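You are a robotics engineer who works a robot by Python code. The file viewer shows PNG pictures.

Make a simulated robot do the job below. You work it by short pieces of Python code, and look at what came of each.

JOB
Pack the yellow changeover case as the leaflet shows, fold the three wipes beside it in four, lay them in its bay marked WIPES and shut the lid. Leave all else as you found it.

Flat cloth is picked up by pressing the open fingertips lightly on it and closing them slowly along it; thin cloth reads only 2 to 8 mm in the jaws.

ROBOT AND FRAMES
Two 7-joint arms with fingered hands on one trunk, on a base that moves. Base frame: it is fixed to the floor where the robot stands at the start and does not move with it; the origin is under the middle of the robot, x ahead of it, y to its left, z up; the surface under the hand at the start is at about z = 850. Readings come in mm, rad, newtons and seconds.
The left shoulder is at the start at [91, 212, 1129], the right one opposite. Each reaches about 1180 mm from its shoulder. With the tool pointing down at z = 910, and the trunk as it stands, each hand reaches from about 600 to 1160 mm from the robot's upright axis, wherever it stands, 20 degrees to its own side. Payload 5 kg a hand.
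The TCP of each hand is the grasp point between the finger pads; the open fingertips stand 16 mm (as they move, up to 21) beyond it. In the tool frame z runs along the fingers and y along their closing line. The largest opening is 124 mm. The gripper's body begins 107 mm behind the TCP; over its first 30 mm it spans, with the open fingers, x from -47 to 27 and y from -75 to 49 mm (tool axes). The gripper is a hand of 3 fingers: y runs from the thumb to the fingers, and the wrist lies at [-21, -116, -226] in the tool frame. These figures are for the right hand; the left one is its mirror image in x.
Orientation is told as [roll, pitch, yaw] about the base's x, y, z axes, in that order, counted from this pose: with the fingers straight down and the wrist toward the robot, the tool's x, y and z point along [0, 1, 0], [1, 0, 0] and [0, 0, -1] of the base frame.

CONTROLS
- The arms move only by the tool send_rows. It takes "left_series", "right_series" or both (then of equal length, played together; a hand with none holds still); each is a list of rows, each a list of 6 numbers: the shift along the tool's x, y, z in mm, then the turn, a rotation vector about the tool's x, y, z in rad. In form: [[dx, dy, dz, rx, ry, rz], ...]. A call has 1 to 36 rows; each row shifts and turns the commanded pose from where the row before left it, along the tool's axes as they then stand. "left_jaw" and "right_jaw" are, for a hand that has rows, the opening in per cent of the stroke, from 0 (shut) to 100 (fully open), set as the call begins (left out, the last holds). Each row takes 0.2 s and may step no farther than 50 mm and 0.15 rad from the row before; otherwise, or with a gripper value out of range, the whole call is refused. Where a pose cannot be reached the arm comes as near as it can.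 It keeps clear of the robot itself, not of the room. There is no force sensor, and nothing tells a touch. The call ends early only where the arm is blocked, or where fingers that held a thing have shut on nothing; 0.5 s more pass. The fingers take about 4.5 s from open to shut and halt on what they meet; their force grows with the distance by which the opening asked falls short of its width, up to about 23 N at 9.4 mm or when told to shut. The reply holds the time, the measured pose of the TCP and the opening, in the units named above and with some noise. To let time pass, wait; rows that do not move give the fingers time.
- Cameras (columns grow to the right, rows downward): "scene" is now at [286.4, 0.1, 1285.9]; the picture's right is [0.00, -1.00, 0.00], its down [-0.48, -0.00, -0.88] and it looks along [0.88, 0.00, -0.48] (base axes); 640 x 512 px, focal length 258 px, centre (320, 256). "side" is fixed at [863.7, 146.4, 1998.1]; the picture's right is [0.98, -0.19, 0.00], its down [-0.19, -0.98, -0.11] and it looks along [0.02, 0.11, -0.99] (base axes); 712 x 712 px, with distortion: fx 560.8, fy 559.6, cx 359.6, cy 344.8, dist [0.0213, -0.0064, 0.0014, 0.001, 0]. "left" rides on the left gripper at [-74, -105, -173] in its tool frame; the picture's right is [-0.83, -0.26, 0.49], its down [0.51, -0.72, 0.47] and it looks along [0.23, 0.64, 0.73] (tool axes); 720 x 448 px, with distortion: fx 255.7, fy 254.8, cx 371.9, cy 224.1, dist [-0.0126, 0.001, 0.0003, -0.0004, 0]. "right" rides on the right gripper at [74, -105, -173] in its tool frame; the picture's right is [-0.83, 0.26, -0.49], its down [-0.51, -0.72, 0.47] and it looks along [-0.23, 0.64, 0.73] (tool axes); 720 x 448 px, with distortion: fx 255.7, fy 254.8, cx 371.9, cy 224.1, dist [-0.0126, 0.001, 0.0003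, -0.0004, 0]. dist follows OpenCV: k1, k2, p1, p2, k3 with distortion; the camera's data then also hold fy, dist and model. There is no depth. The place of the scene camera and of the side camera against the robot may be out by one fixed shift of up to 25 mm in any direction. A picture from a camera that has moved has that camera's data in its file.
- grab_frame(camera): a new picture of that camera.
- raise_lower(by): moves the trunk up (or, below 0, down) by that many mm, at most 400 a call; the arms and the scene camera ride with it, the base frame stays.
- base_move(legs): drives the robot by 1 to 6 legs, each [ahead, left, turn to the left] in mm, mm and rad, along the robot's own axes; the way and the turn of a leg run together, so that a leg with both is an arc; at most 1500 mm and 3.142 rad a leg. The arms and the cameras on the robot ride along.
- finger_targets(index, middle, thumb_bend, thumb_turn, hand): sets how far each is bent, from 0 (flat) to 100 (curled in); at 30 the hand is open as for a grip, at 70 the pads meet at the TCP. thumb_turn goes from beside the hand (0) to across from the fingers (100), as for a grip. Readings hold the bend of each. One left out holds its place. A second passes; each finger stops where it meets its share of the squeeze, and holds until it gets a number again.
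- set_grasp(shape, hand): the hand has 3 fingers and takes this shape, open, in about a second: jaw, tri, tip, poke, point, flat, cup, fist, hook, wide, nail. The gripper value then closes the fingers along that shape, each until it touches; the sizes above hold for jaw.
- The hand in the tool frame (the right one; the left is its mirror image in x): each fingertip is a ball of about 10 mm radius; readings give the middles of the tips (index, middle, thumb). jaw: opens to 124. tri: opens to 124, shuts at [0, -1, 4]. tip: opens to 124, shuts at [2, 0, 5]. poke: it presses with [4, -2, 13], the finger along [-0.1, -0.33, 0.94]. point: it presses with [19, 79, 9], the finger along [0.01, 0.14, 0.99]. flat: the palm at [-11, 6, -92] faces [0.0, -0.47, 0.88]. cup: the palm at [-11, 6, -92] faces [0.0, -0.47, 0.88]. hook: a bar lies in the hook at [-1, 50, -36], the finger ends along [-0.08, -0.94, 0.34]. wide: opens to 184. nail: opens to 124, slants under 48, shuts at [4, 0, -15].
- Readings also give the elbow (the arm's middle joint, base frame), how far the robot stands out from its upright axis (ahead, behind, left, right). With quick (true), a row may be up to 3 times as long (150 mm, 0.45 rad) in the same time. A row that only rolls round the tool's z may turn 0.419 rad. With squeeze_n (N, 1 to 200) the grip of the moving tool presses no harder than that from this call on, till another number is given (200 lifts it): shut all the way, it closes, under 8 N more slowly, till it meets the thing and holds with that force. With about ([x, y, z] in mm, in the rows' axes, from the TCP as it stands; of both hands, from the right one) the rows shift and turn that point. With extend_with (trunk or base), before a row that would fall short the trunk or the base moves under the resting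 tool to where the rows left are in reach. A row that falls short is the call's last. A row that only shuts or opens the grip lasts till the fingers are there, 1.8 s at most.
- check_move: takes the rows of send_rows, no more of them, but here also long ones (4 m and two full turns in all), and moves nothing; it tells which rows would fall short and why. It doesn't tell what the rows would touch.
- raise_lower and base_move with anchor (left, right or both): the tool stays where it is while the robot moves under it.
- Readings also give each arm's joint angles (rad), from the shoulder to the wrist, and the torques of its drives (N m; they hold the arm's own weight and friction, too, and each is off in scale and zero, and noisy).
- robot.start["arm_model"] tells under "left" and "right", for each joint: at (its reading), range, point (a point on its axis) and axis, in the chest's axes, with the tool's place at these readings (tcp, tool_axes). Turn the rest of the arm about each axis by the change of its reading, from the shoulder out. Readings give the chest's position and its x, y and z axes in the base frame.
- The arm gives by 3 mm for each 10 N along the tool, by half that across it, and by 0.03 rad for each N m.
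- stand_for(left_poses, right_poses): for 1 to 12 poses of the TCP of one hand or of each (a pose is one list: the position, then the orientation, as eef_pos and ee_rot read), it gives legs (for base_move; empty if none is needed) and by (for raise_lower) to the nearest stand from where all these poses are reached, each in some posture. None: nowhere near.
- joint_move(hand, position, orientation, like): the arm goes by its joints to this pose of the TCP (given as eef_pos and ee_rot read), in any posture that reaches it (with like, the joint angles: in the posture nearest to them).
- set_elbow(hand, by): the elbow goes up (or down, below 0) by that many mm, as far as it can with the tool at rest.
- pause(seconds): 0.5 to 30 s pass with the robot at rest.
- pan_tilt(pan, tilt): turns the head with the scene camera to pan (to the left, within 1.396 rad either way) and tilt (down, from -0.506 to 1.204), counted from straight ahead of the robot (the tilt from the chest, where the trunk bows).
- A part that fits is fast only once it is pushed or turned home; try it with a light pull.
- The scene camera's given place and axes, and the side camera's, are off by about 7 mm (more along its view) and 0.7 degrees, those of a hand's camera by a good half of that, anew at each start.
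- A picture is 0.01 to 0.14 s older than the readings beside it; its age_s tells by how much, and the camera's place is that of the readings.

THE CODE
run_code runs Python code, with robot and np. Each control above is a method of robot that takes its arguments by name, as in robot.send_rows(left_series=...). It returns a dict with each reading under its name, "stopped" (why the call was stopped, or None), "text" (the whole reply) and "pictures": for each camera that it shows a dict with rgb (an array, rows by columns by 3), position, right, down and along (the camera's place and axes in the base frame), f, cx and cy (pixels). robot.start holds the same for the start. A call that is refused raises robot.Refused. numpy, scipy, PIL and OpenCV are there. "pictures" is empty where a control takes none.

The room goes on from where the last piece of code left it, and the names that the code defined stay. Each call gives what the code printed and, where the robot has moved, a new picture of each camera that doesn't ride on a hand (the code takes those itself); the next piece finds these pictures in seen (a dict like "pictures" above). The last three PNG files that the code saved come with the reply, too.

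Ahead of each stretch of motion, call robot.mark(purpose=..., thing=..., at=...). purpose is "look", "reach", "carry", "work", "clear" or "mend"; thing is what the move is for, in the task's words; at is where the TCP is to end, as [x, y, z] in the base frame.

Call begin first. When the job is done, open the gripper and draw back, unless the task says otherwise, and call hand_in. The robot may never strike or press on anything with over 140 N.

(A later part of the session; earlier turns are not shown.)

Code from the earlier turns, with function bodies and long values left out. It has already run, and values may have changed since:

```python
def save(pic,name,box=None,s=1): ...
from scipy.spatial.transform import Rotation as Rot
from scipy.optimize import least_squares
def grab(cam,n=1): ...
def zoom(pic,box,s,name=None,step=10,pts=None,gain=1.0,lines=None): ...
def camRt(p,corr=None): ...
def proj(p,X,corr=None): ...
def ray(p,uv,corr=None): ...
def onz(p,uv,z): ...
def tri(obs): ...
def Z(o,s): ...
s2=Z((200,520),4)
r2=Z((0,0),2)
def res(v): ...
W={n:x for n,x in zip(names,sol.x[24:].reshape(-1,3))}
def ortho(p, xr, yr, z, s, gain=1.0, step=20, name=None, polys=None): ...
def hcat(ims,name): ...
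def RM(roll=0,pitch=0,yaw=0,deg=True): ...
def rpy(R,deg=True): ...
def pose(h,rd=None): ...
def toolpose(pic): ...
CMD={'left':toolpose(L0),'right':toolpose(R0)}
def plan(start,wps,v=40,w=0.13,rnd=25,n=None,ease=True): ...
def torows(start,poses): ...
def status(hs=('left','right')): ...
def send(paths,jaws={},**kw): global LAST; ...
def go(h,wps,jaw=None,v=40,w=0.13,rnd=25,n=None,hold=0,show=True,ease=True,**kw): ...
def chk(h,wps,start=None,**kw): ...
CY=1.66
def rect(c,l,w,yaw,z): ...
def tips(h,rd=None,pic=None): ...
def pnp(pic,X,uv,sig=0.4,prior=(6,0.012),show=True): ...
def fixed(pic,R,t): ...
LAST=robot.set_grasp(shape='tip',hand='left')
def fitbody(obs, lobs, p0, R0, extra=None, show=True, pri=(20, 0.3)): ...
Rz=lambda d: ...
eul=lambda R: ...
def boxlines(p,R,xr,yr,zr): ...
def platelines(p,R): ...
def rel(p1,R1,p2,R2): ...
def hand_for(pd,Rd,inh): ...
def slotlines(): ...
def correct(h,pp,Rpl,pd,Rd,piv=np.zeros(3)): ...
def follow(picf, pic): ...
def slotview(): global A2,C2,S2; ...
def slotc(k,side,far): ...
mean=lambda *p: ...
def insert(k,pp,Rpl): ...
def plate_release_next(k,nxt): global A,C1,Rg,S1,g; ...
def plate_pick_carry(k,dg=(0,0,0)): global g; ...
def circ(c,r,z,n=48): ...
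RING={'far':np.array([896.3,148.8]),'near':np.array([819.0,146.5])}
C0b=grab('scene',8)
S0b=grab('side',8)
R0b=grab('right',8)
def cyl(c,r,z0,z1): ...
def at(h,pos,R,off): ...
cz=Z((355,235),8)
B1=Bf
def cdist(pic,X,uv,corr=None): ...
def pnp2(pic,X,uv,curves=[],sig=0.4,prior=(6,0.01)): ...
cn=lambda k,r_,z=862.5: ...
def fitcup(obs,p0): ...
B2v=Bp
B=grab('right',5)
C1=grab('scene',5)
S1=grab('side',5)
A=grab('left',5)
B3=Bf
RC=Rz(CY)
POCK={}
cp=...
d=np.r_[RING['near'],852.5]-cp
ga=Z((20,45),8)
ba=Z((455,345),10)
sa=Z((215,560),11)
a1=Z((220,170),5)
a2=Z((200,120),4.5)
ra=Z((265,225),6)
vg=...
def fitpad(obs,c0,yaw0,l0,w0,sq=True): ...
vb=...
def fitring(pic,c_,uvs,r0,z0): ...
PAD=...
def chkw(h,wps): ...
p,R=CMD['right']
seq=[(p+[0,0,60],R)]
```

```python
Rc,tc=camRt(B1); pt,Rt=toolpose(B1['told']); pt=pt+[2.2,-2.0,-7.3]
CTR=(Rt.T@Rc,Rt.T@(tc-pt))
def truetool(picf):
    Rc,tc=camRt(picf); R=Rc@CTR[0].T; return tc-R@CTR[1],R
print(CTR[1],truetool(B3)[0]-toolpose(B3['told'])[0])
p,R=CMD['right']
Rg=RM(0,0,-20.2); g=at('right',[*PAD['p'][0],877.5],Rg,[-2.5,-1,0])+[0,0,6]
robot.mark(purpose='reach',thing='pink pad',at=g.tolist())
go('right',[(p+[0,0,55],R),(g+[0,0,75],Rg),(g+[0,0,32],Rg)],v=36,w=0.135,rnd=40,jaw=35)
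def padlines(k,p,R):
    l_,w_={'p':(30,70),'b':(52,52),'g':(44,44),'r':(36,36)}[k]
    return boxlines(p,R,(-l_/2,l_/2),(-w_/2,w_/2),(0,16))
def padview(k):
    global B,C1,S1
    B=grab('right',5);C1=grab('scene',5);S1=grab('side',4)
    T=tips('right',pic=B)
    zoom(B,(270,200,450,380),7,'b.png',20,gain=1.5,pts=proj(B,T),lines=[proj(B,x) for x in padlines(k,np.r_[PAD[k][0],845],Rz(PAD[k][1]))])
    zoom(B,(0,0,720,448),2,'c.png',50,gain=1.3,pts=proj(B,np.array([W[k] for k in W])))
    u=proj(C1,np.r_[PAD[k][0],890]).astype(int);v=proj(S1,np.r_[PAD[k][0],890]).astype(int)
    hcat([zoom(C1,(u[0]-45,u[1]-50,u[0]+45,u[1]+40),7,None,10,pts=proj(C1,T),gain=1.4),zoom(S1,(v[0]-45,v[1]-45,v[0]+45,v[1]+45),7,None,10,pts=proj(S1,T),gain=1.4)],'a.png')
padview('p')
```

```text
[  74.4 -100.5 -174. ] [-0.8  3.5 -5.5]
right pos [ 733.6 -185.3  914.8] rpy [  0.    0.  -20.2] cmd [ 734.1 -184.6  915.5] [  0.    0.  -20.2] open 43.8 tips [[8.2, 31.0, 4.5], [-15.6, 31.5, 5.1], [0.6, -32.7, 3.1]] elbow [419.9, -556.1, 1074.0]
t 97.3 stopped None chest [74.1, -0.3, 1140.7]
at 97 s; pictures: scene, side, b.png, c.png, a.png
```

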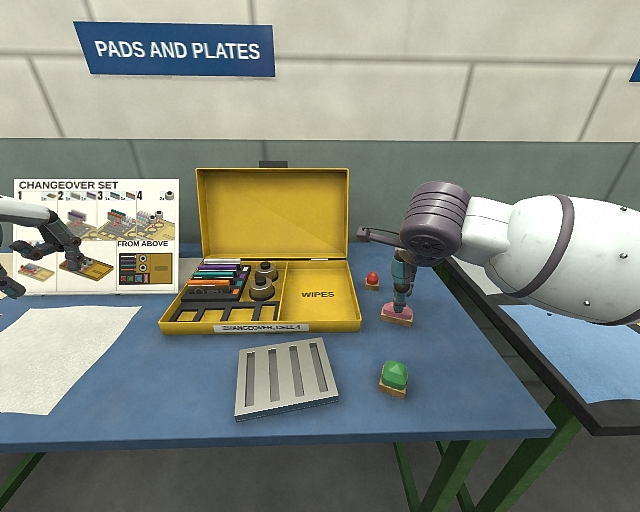

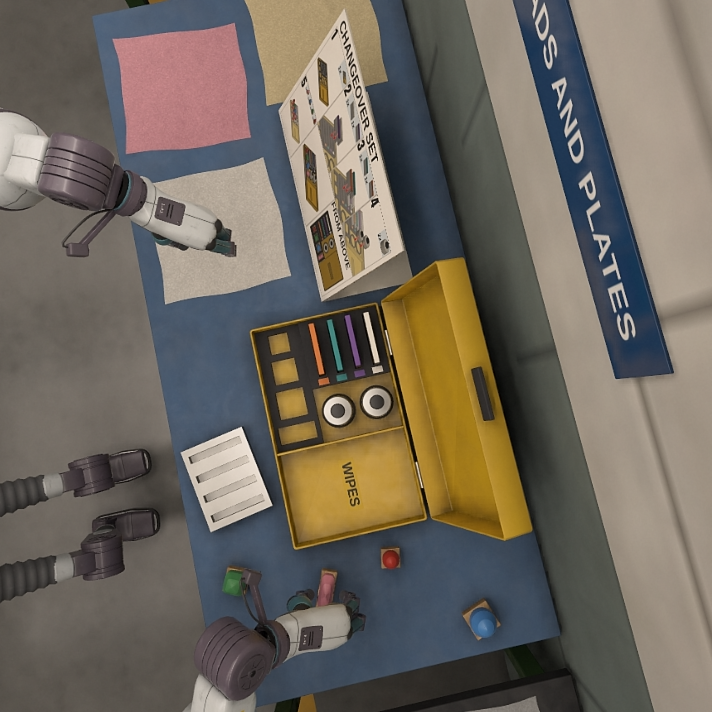

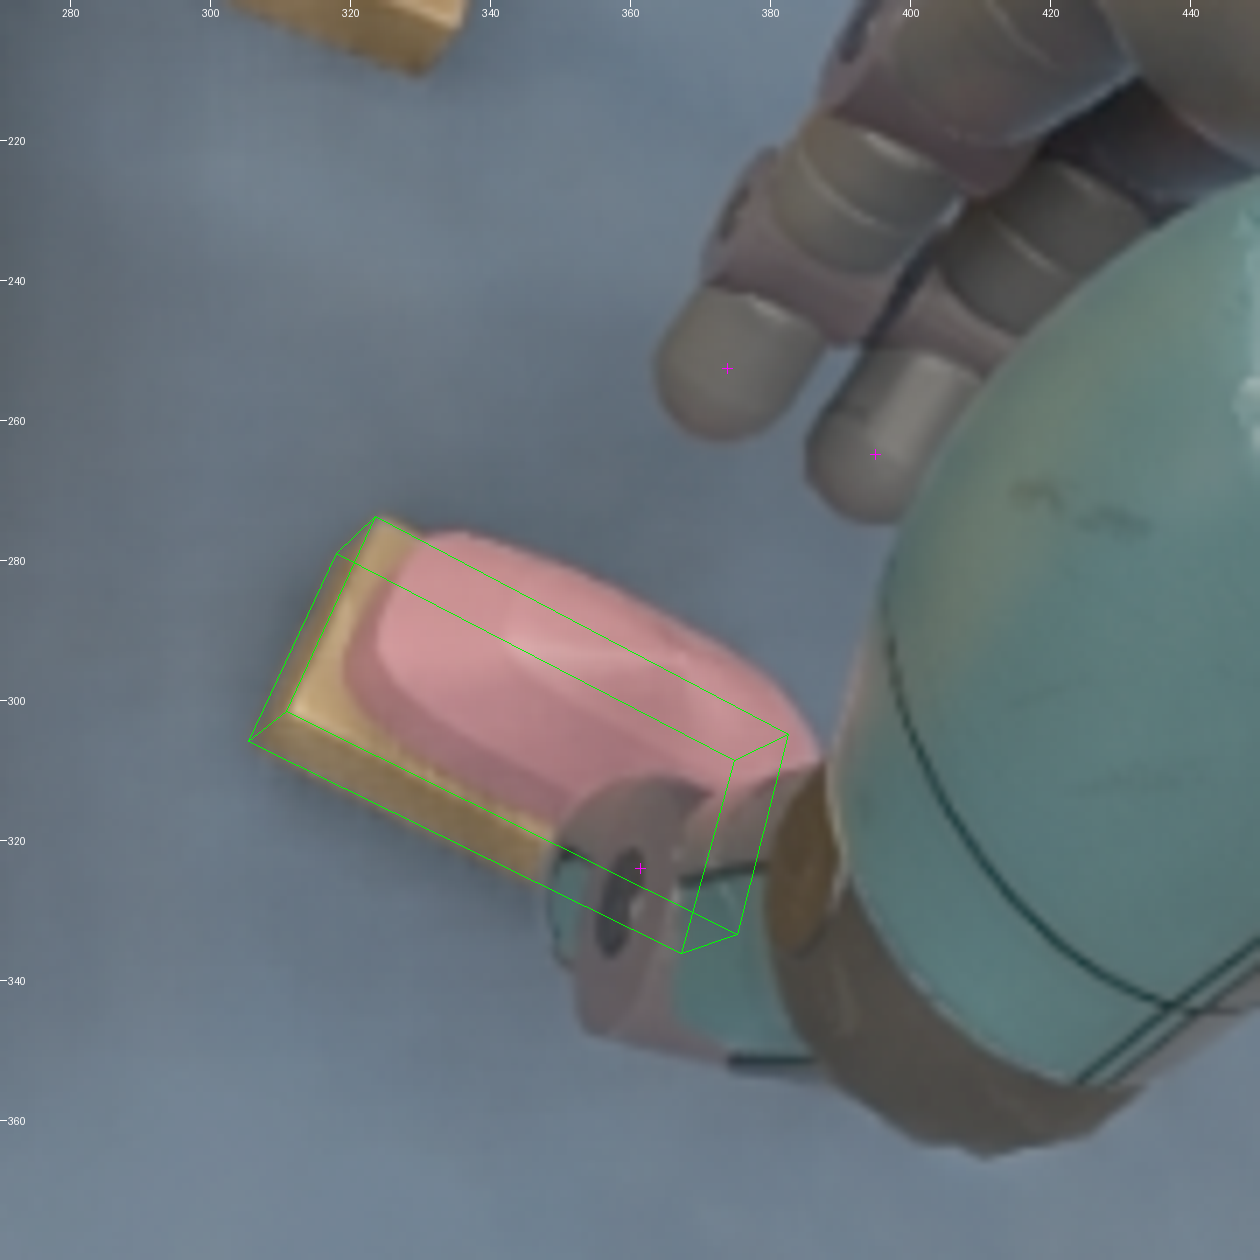

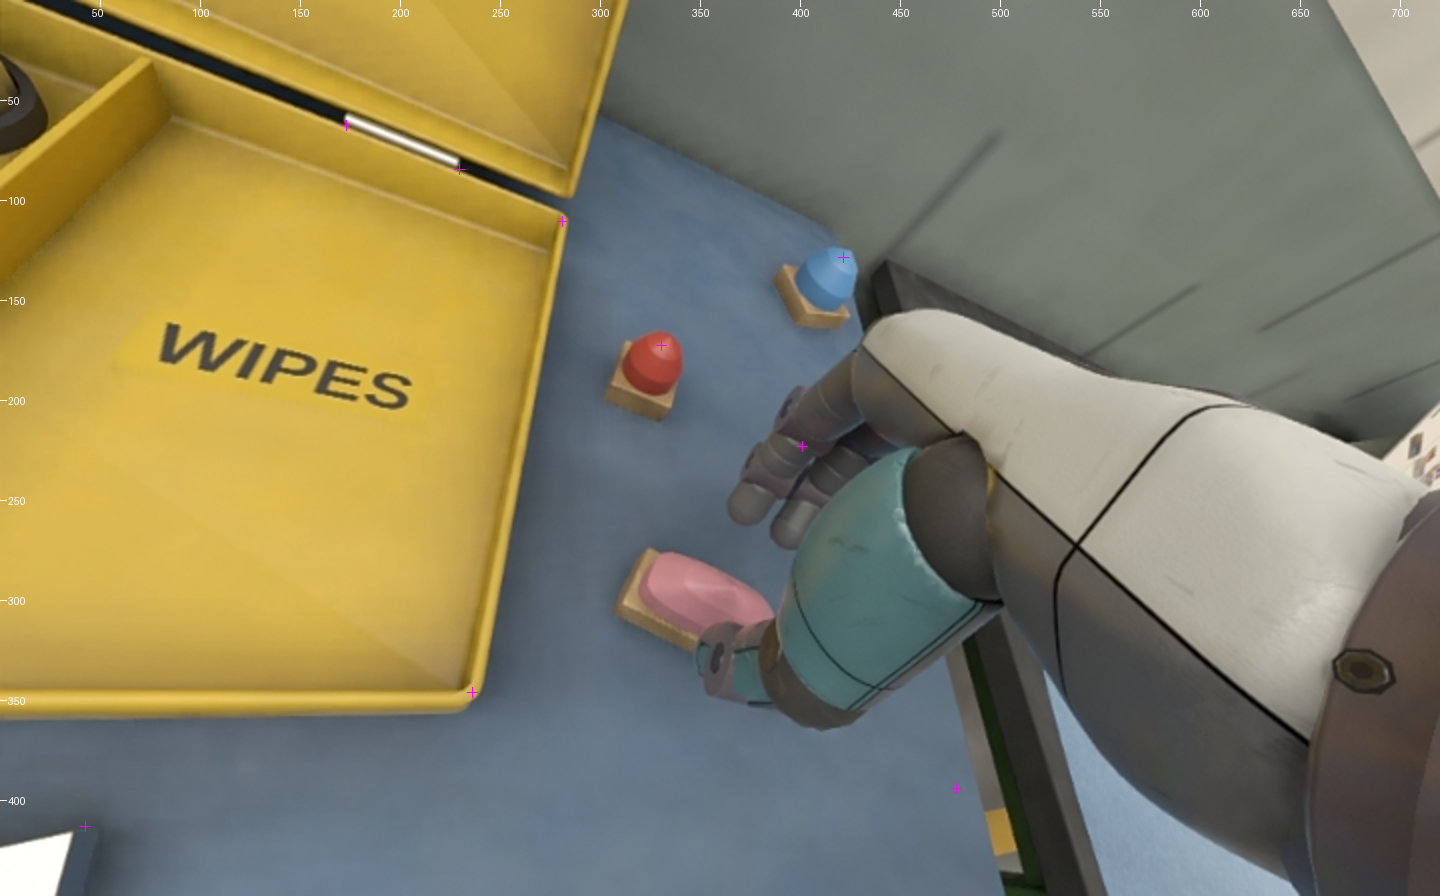

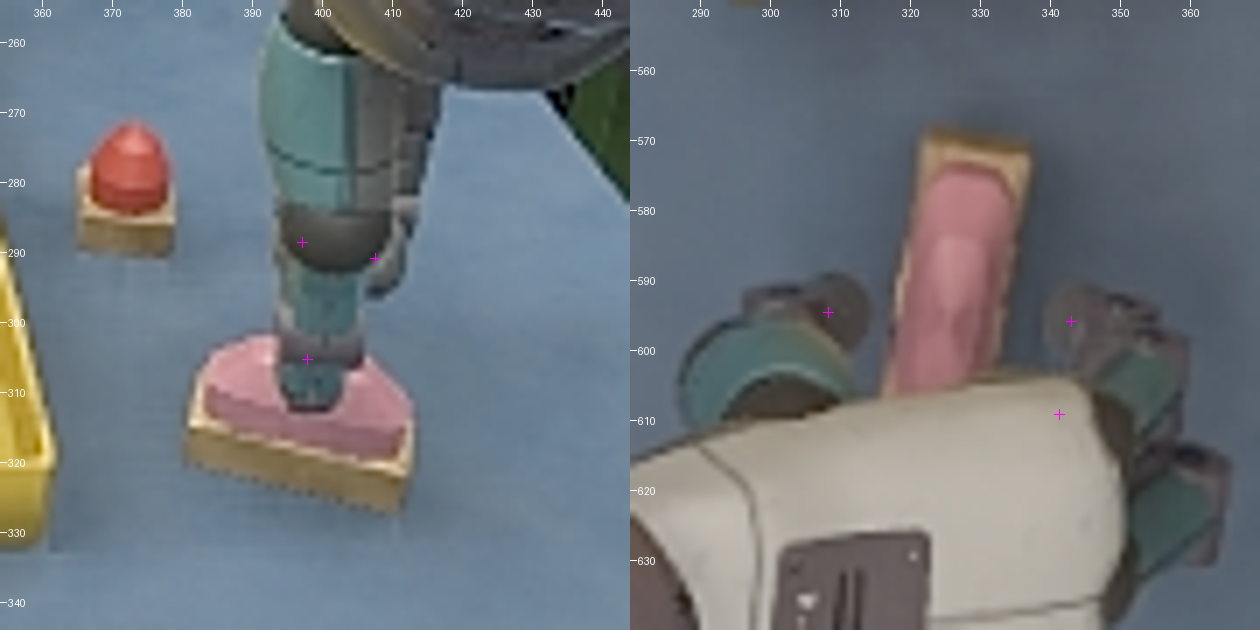

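```python
a=Z((270,200),7)
def padpt(k,i,j,h): 
    l_,w_={'p':(30,70),'b':(52,52),'g':(44,44),'r':(36,36)}[k]; return np.r_[PAD[k][0],845]+Rz(PAD[k][1])@[i*l_/2,j*w_/2,16*h]
Bf=pnp2(B,[padpt('p',1,1,1),padpt('p',-1,1,1),padpt('p',-1,1,0),W['BR'],W['FR'],W['h2a'],W['h2b'],W['kBR'],padpt('r',-1,1,0),padpt('r',-1,-1,0)],
 [a(383,515),a(291,710),a(247,738),r2(563,216),r2(466,700),r2(346,118),r2(460,163),r2(73,831),r2(604,401),r2(661,421)])
B4=Bf
pt,Rt=truetool(Bf); print(pt-toolpose(B)[0],rpy(Rt),pt)
print('thumb',tri([(C1,np.array([353,254])+np.array([311,378])/7),(S1,np.array([280,550])+np.array([833-630,309])/7)]),tips('right',pic=B)[2], u if False else '', proj(C1,np.r_[PAD['p'][0],890]).astype(int),proj(S1,np.r_[PAD['p'][0],890]).astype(int))
# rubber wall height from this view
print('wall',[least_squares(lambda v:proj(Bf,np.r_[PAD['p'][0],845]+Rz(-20.2)@[-13,v[0],v[1]])-uv,[0,20]).x for uv in (a(540,812),a(560,778))])
```

```text
pnp err [0.4 0.8 1.1 0.5 2.3 0.2 0.4 0.1 1.1 0.7] [] cam shift [ 3.2 -3.3 -2.6] rot [0.5 0.5 0.3]
[ 2.1 -1.3 -4. ] [  0.3   0.6 -19.7] [ 735.5 -186.3  910.4]
thumb [ 703.4 -174.1  903.9] [ 703.  -173.1  911.4]  [399 304] [325 595]
wall [array([ 0.1, 19.5]), array([ 3.5, 32.6])]
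at 97 s; pictures: none, as the robot has not moved
```

```python
g=g+[-1.3,0.8,-1.5]
go('right',[(g,Rg)],v=12,jaw=31)
go('right',[(g,Rg)],jaw=0,n=1,squeeze_n=8)
Bg=grab('right',4)
robot.mark(purpose='carry',thing='pink pad',at=[*POCK['p'],890])
R2=RM(0,0,90+CY)
t2=at('right',[*POCK['p'],877+8+17],R2,[-2.5,-1,0])+[0.8,-3.5,5.5]
go('right',[(g+[0,0,22],Rg)],v=8)
B=grab('right',4)
hcat([zoom(x,(300,220,420,350),6,None,20,gain=1.5) for x in (Bg,B)],'b.png')
```

```text
right pos [ 731.8 -184.6  881.1] rpy [ -0.1   0.  -20.1] cmd [ 732.8 -183.8  882. ] [  0.    0.  -20.2] open 38.7 tips [[9.4, 28.5, 5.8], [-15.5, 29.2, 4.8], [-0.2, -28.9, 2.4]] elbow [416.1, -556.9, 1057.0]
t 98.5 stopped None chest [74.2, -0.3, 1140.7]
right pos [ 731.8 -184.5  881.5] rpy [ -0.1   0.  -20.1] cmd [ 732.8 -183.8  882. ] [  0.    0.  -20.2] open 18.5 tips [[9.0, 19.1, 4.9], [-16.5, 17.9, 5.9], [0.6, -22.4, 4.3]] elbow [415.9, -557.0, 1058.2]
t 100.2 stopped None chest [74.2, -0.1, 1140.7]
right pos [ 732.  -184.1  902.6] rpy [  0.    0.  -20.1] cmd [ 732.8 -183.8  904. ] [  0.    0.  -20.2] open 18.7 tips [[9.0, 19.1, 4.9], [-16.5, 17.9, 5.9], [0.1, -23.1, 4.5]] elbow [419.0, -557.0, 1068.8]
t 101.5 stopped None chest [74.4, -0.2, 1140.2]
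at 101 s; pictures: scene, side, b.png
```

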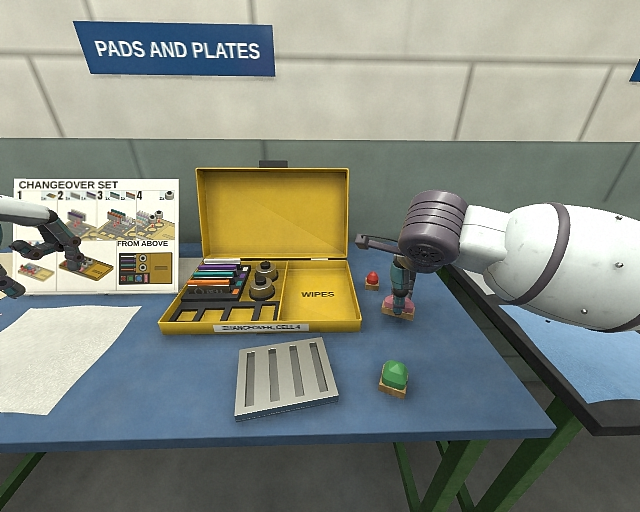

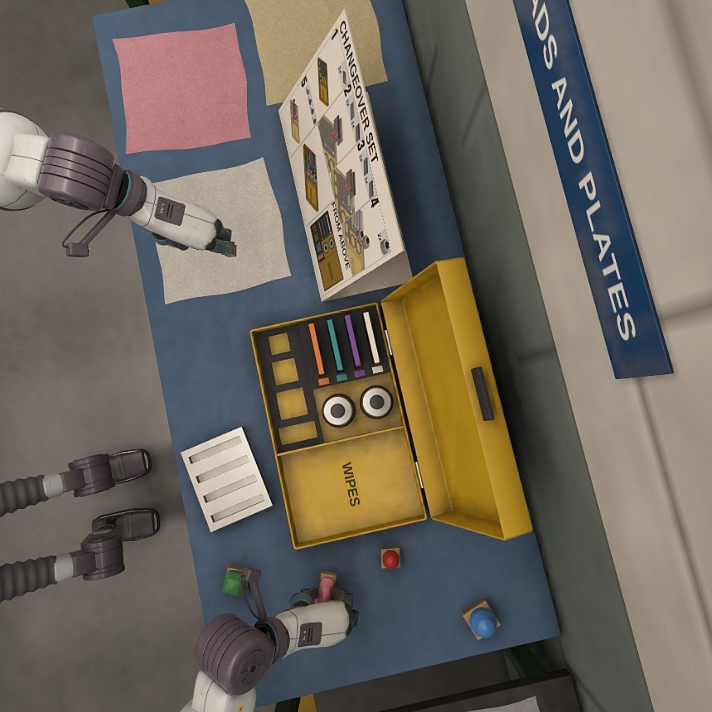

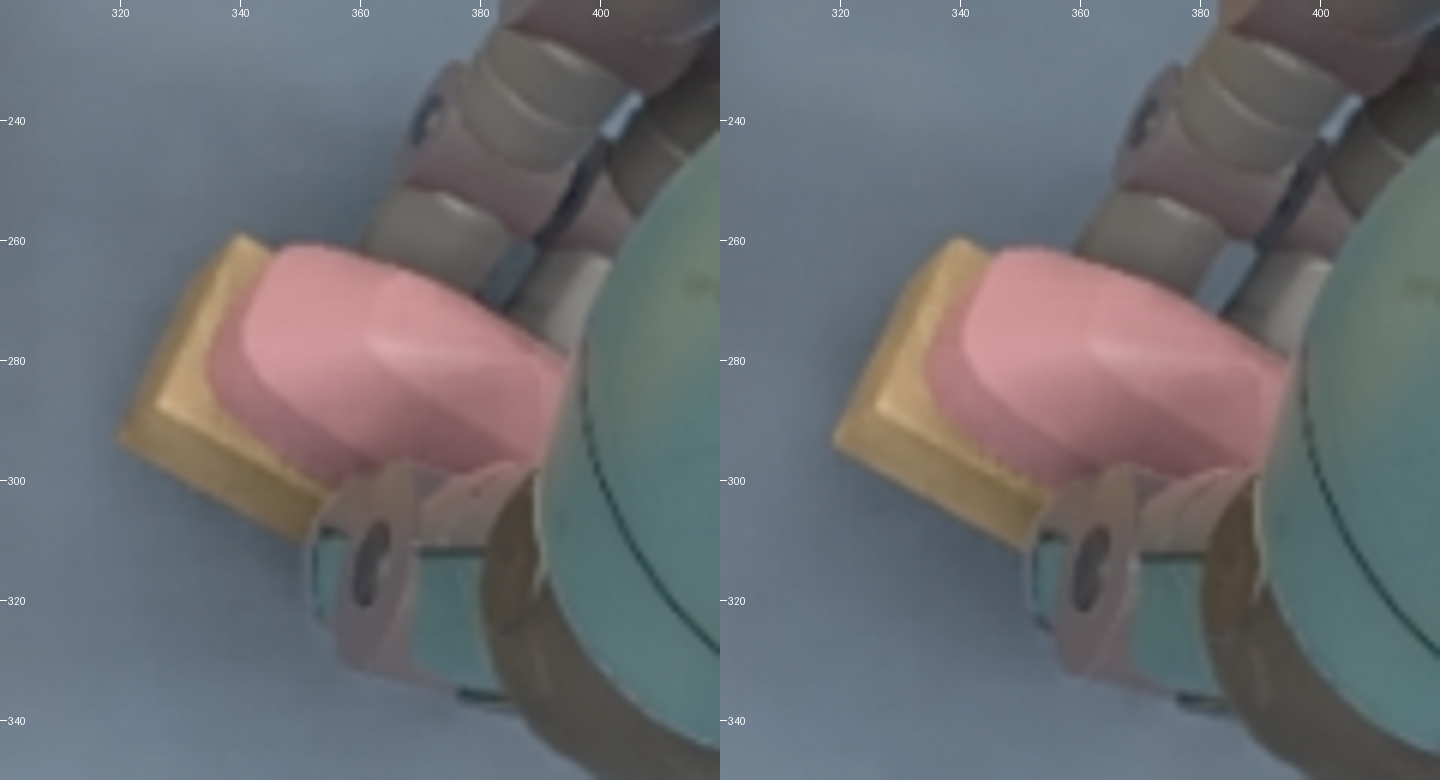

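```python
go('right',[(g+[0,0,68],Rg),(t2+[0,0,42],R2),(t2,R2)],v=32,w=0.135,rnd=35)
def pockview(k,abox=(490,70,610,190)):
    global B,C1,S1,A
    B=grab('right',5);C1=grab('scene',5);S1=grab('side',4);A=grab('left',5)
    zoom(B,(270,130,470,370),6,'b.png',20,gain=1.6)
    u=proj(C1,np.r_[POCK[k],880]).astype(int);v=proj(A,np.r_[POCK[k],875]).astype(int)
    print('scene origin',u[0]-35,u[1]-35,'left origin',v[0]-60,v[1]-60)
    zoom(C1,(u[0]-35,u[1]-35,u[0]+35,u[1]+30),12,'a.png',10,gain=1.4); zoom(A,(v[0]-60,v[1]-60,v[0]+60,v[1]+70),9,'c.png',10,gain=1.6)
pockview('p')
```

```text
right pos [728.1 115.3 906.4] rpy [ 0.   0.  91.6] cmd [729.3 116.  907.5] [ 0.   0.  91.7] open 20.5 tips [[8.0, 19.1, 3.9], [-14.5, 18.1, 4.8], [0.1, -23.1, 4.5]] elbow [533.2, -373.1, 1038.1]
t 105.7 stopped None chest [74.4, -0.1, 1140.1]
scene origin 230 271 left origin 494 40
at 106 s; pictures: scene, side, b.png, a.png, c.png
```

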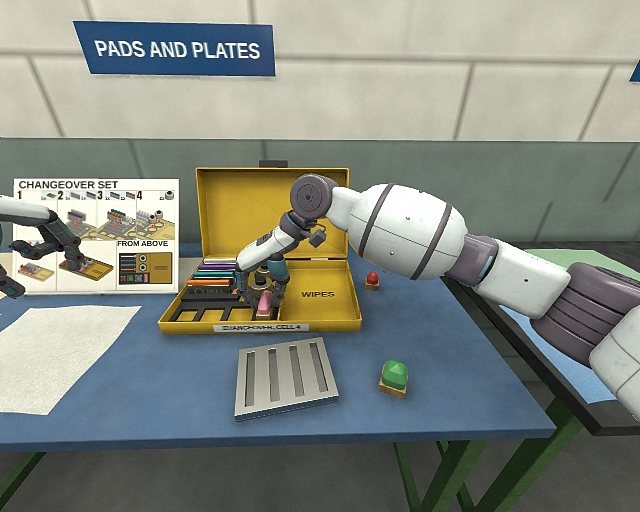

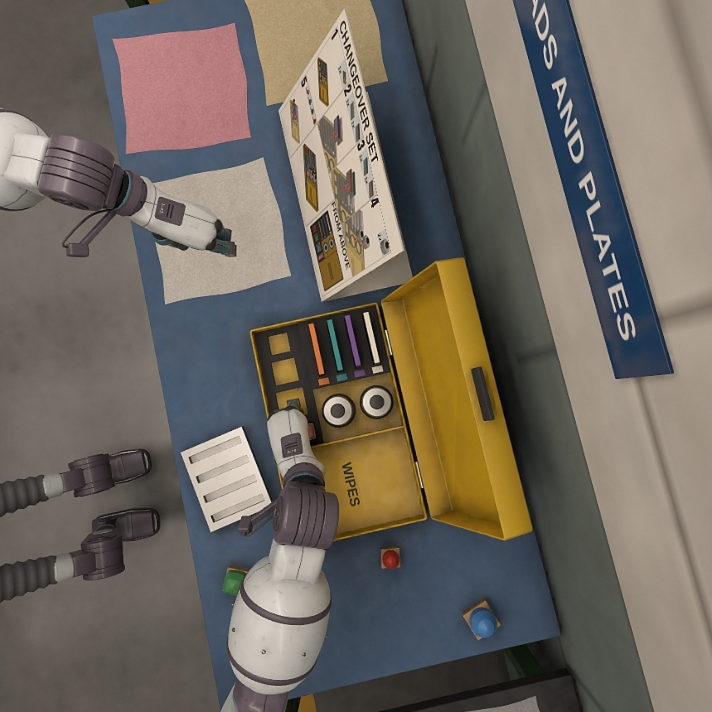

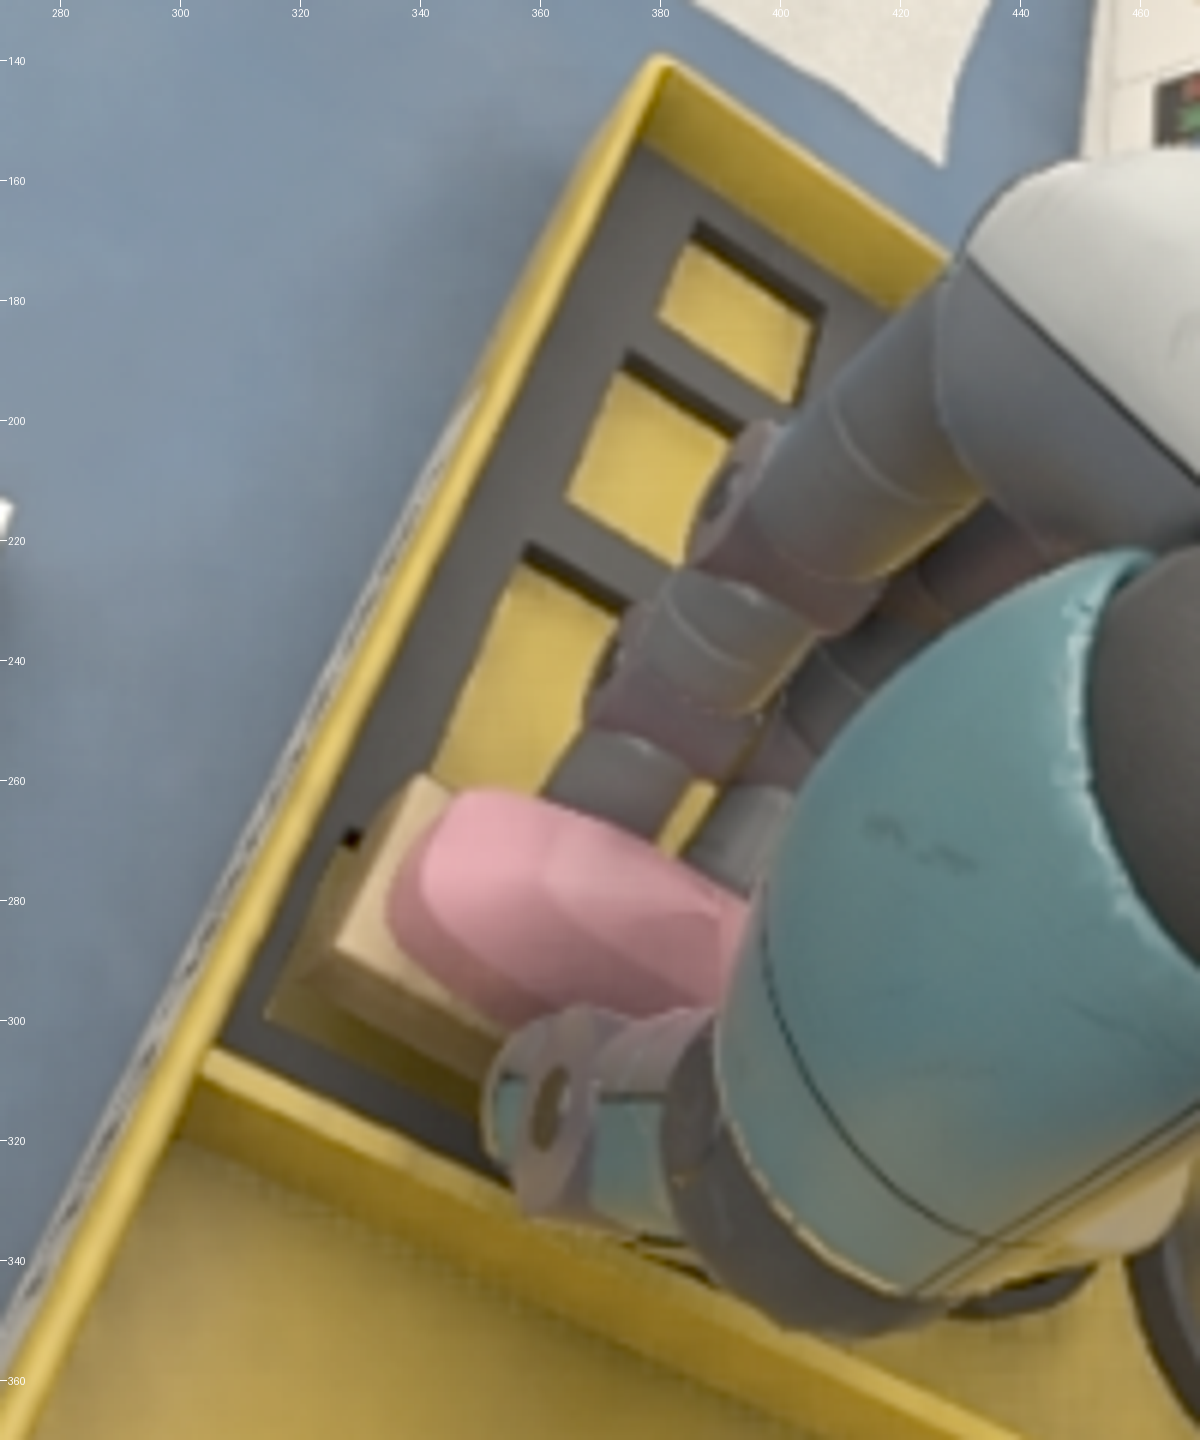

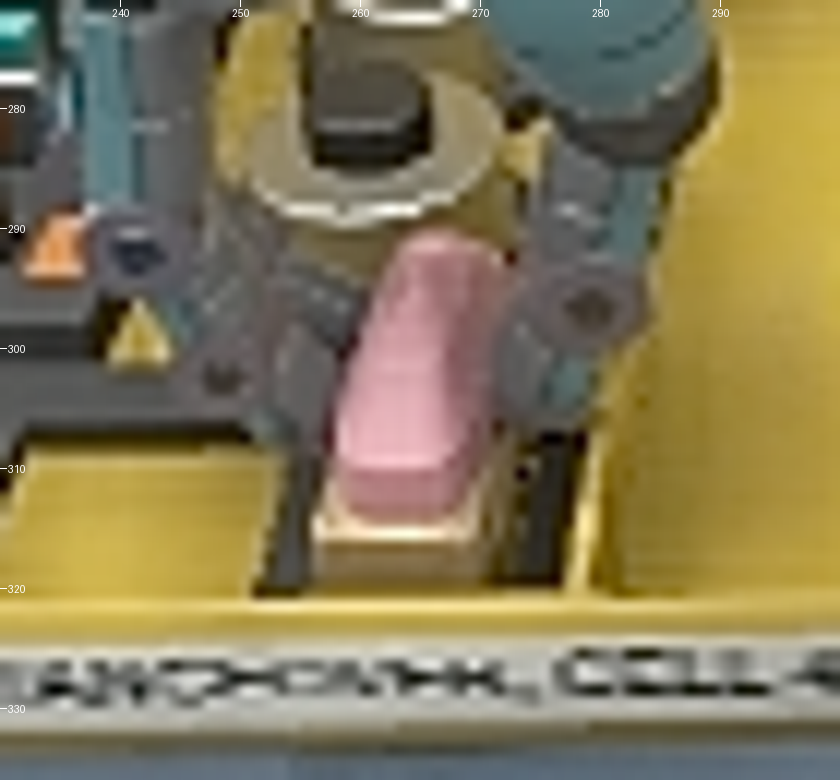

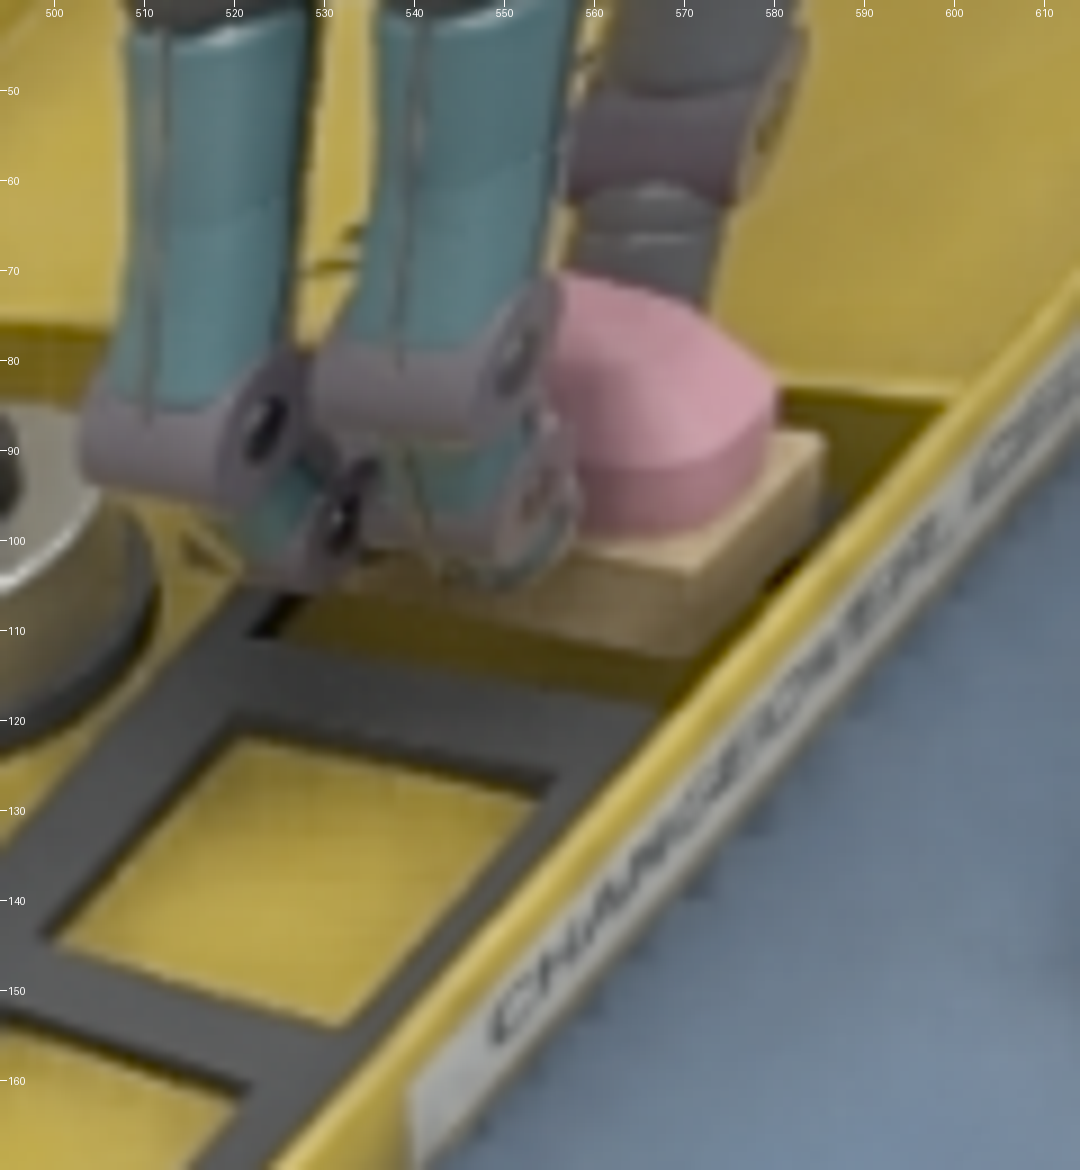

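```python
PS={'r':(40,40),'g':(48,48),'b':(56,56),'p':(74,34)}
for k in 'rgbp':
    for s_,(i,j) in {'FL':(-1,1),'BL':(1,1),'BR':(1,-1),'FR':(-1,-1)}.items():
        W[k+s_]=np.r_[POCK[k],858.9]+RC@[i*PS[k][0]/2,j*PS[k][1]/2,0]
a=Z((270,130),6);la=Z((494,40),9);sc=Z((230,271),12)
def pp_(pic,d,**kw): return pnp2(pic,[W[k] for k in d],list(d.values()),**kw)
Bf=pp_(B,{'rFL':a(696,216),'rBL':a(828,306),'rBR':a(798,407),'rFR':a(655,316),'gFL':a(626,347),'gFR':a(563,497),'bFL':a(526,539),'pFL':a(347,826),'pFR':a(262,1017),'FL':a(661,63)})
Af=pp_(A,{'bBL':la(35,938),'bBR':la(232,711),'bFR':la(558,776),'bFL':la(338,1030),'gFR':la(253,1086),'pBL':la(245,637)})
AP=Af
ob=[(Bf,(-35,15,16),a(418,773)),(Bf,(-35,-15,16),a(335,945)),(Bf,(-35,-15,0),a(297,975)),(Af,(-35,15,16),la(697,570)),(Af,(-35,-15,16),la(824,436)),(Af,(-35,15,0),la(686,660)),(C1,(-35,15,16),sc(315,537)),(C1,(-35,-15,16),sc(476,537))]
lo=[(Bf,(-35,-15,0),(35,-15,0),a(480,1082)),(Bf,(-35,-15,16),(35,-15,16),a(505,1040)),(Af,(-35,15,0),(35,15,0),la(400,603))]
pp,Rpl=fitbody(ob,lo,np.r_[POCK['p'],870],RC,pri=(20,0.05))
print(pp,eul(RC.T@Rpl),POCK['p'])
pt,Rt=truetool(Bf);print('true tool',pt,'tips',np.array(LAST['right_fingertips'])@Rt.T+pt)
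print('divider top',onz(Bf,np.array([a(216,1045),a(500,1183),a(203,1072)]),878), [onz(Af,la(900,382),z) for z in (876,878,880)],[onz(Af,la(900,402),z) for z in (876,878,880)])
zoom(Bf,(300,240,420,340),9,'b.png',20,gain=1.6,lines=[proj(Bf,x) for x in boxlines(pp,Rpl,(-35,35),(-15,15),(0,16))+[rect(POCK['p'],74,34,CY,858.9)]])
```

```text
pnp err [0.2 0.  0.8 0.3 0.2 0.3 0.1 0.4 0.  0.8] [] cam shift [-1.5  3.9 -2.7] rot [-0.5  0.3 -0.3]
pnp err [0.5 0.4 0.3 0.1 0.3 0.6] [] cam shift [-5.6  0.8  2.1] rot [ 0.3  0.1 -0. ]
res [-0.1 -0.8 -0.1  0.2 -0.7  0.6 -0.7  0.3 -0.1 -0.3 -0.2 -0.4 -0.5 -0.2  0.  -0.   0.2 -0.1  0.  -0.  -0.   0.   0.1  0.1 -0.3]
[729.2 117.8 870.2] [ 0.4  0.7 -1.9] [731.  118.6]
true tool [727.6 117.7 902.9] tips [[719.1 136.6 899. ]
 [741.6 136.1 898. ]
 [728.1  94.6 898.5]]
divider top [[687.3  87.1 878. ]
 [730.6  88.2 878. ]
 [687.4  83.3 878. ]] [array([696.6,  79.4, 876. ]), array([695.5,  81.7, 878. ]), array([694.4,  83.9, 880. ])] [array([694.2,  83.4, 876. ]), array([693.1,  85.6, 878. ]), array([692. ,  87.8, 880. ])]
at 106 s; pictures: b.png
```

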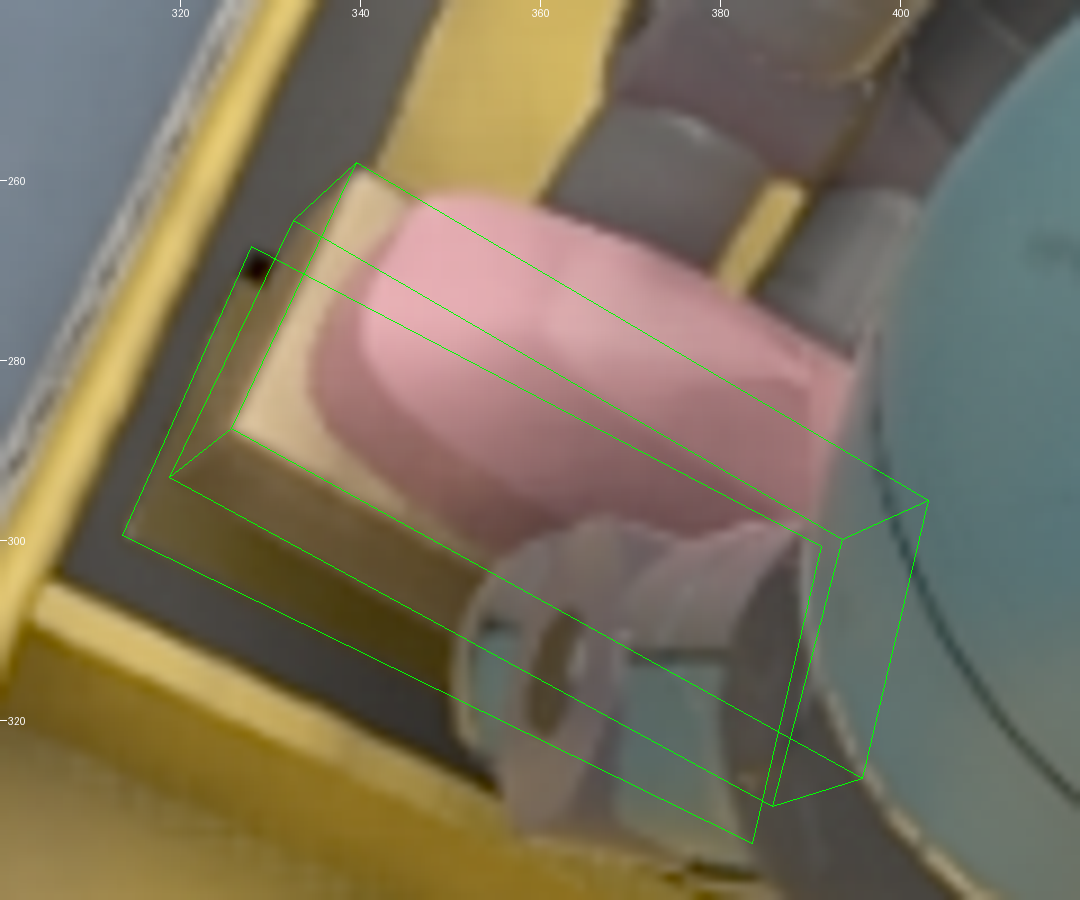

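```python
Rx=lambda d:Rot.from_euler('x',d,degrees=True).as_matrix()
Ry=lambda d:Rot.from_euler('y',d,degrees=True).as_matrix()
t1=correct('right',pp,Rpl,[*(POCK['p']+[0,0]),864],RC@Rx(-7))
t2=(t1[0]+[0,0,-9],t1[1])
Rc,tc=camRt(Bf); INC=rel(tc,Rc,pp,Rpl)
go('right',[t1],v=4,w=0.04,rnd=0)
B=grab('right',5);Bp=follow(Bf,B);Rc,tc=camRt(Bp);pp2,Rp2=tc+Rc@INC[0],Rc@INC[1];print(pp2,eul(RC.T@Rp2))
A=grab('left',5);Ap=follow(AP,A)
zoom(Bp,(300,240,420,340),9,'b.png',20,gain=1.8,lines=[proj(Bp,x) for x in boxlines(pp2,Rp2,(-35,35),(-15,15),(0,16))[:1]+[rect(POCK['p'],74,34,CY,858.9)]])
zoom(Ap,(505,70,605,140),10,'a.png',20,gain=1.8,lines=[proj(Ap,x) for x in boxlines(pp2,Rp2,(-35,35),(-15,15),(0,16))[:1]+[rect(POCK['p'],74,34,CY,858.9)]])
```

```text
right pos [730.1 121.2 900. ] rpy [-0.6  7.5 93.4] cmd [730.6 121.6 901.2] [-0.5  7.5 93.5] open 21.6 tips [[9.5, 18.4, 4.7], [-14.5, 18.1, 4.8], [-0.9, -23.0, 3.0]] elbow [545.9, -346.1, 1061.0]
t 107.1 stopped None chest [74.5, -0.3, 1140.0]
[731.6 119.3 864.4] [-7.  -0.1 -0.1]
at 107 s; pictures: scene, side, b.png, a.png
```

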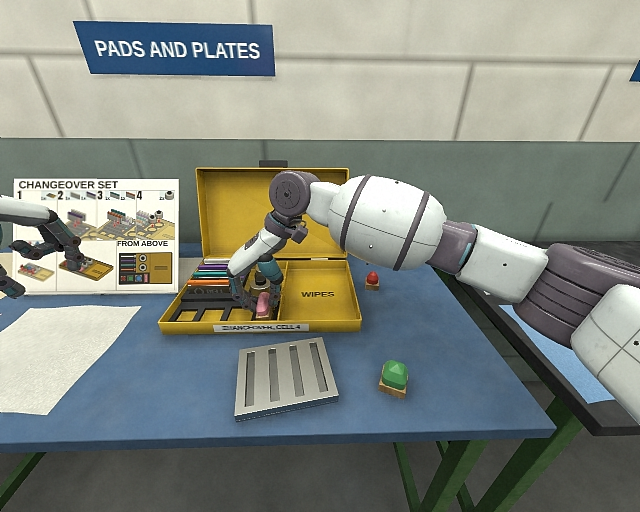

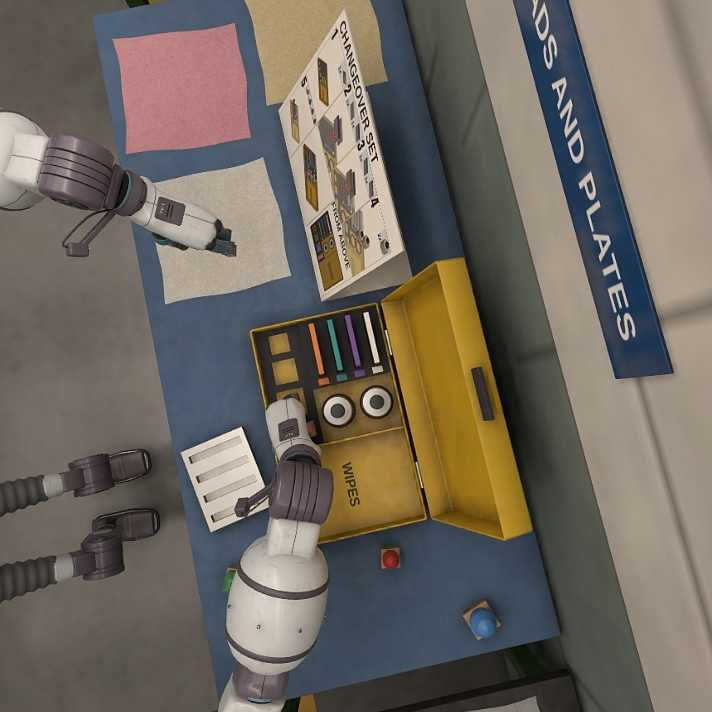

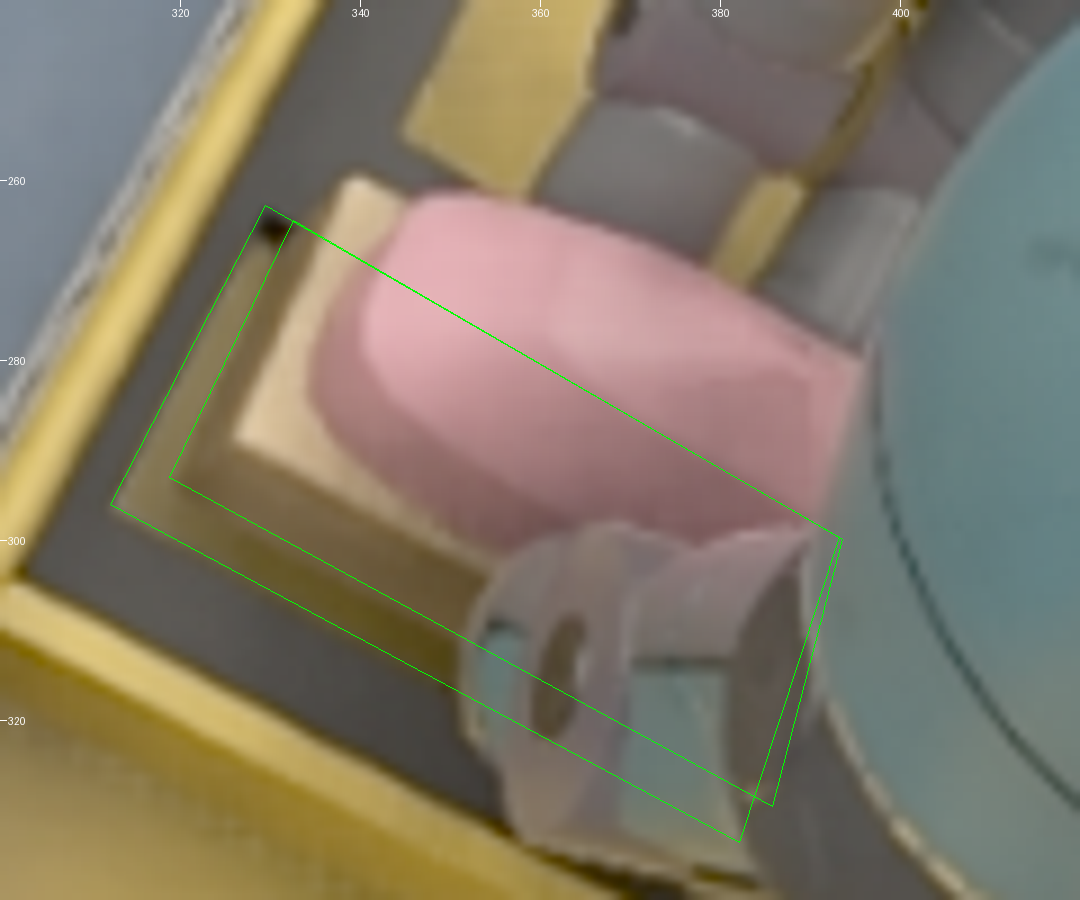

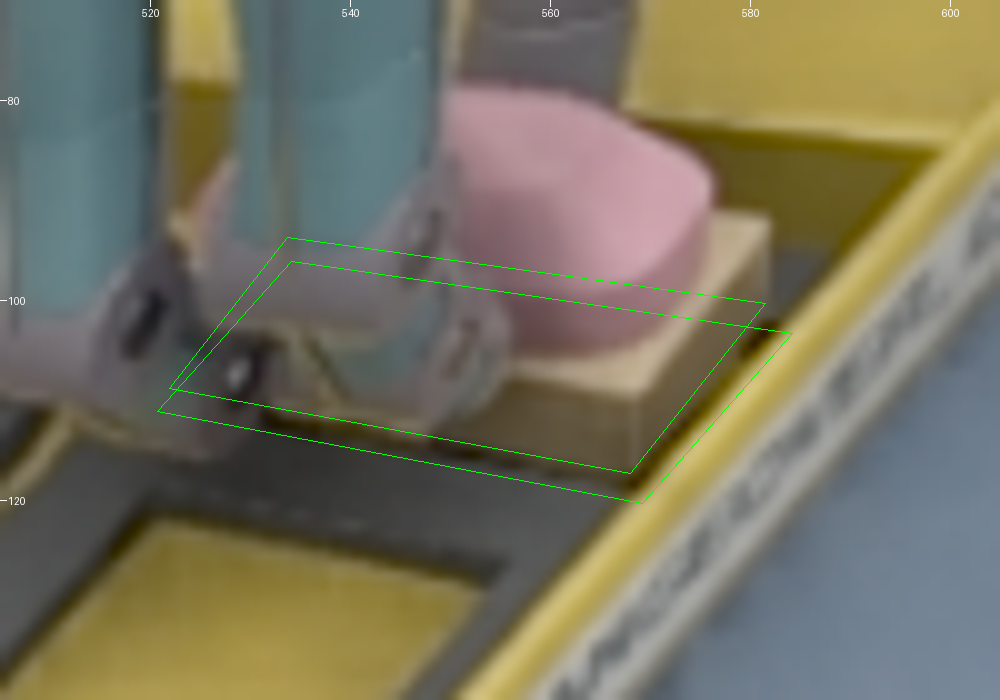

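```python
p,R=CMD['right']
go('right',[(p+[-0.6,-0.8,-2],R),(p+[-0.6,-0.8,-9],R)],v=3,rnd=0)
B=grab('right',5);Bp=follow(Bf,B);Rc,tc=camRt(Bp);pp2,Rp2=tc+Rc@INC[0],Rc@INC[1];print(pp2,eul(RC.T@Rp2))
A=grab('left',5);Ap=follow(AP,A)
zoom(Bp,(300,240,420,340),9,'b.png',20,gain=1.8,lines=[proj(Bp,x) for x in boxlines(pp2,Rp2,(-35,35),(-15,15),(0,16))[1:2]+[rect(POCK['p'],74,34,CY,858.9)]])
zoom(Ap,(505,70,605,140),10,'a.png',20,gain=1.8,lines=[proj(Ap,x) for x in boxlines(pp2,Rp2,(-35,35),(-15,15),(0,16))[1:2]+[rect(POCK['p'],74,34,CY,858.9)]])
```

```text
right pos [729.3 119.9 891.7] rpy [-0.6  7.4 93.4] cmd [730.  120.8 892.2] [-0.5  7.5 93.5] open 21.6 tips [[9.5, 18.4, 4.7], [-14.5, 18.1, 4.8], [-0.9, -23.0, 3.0]] elbow [545.0, -348.1, 1055.9]
t 108.3 stopped None chest [74.5, -0.2, 1140.0]
[730.7 118.4 856.2] [-7.  -0.1 -0.1]
at 108 s; pictures: scene, side, b.png, a.png
```

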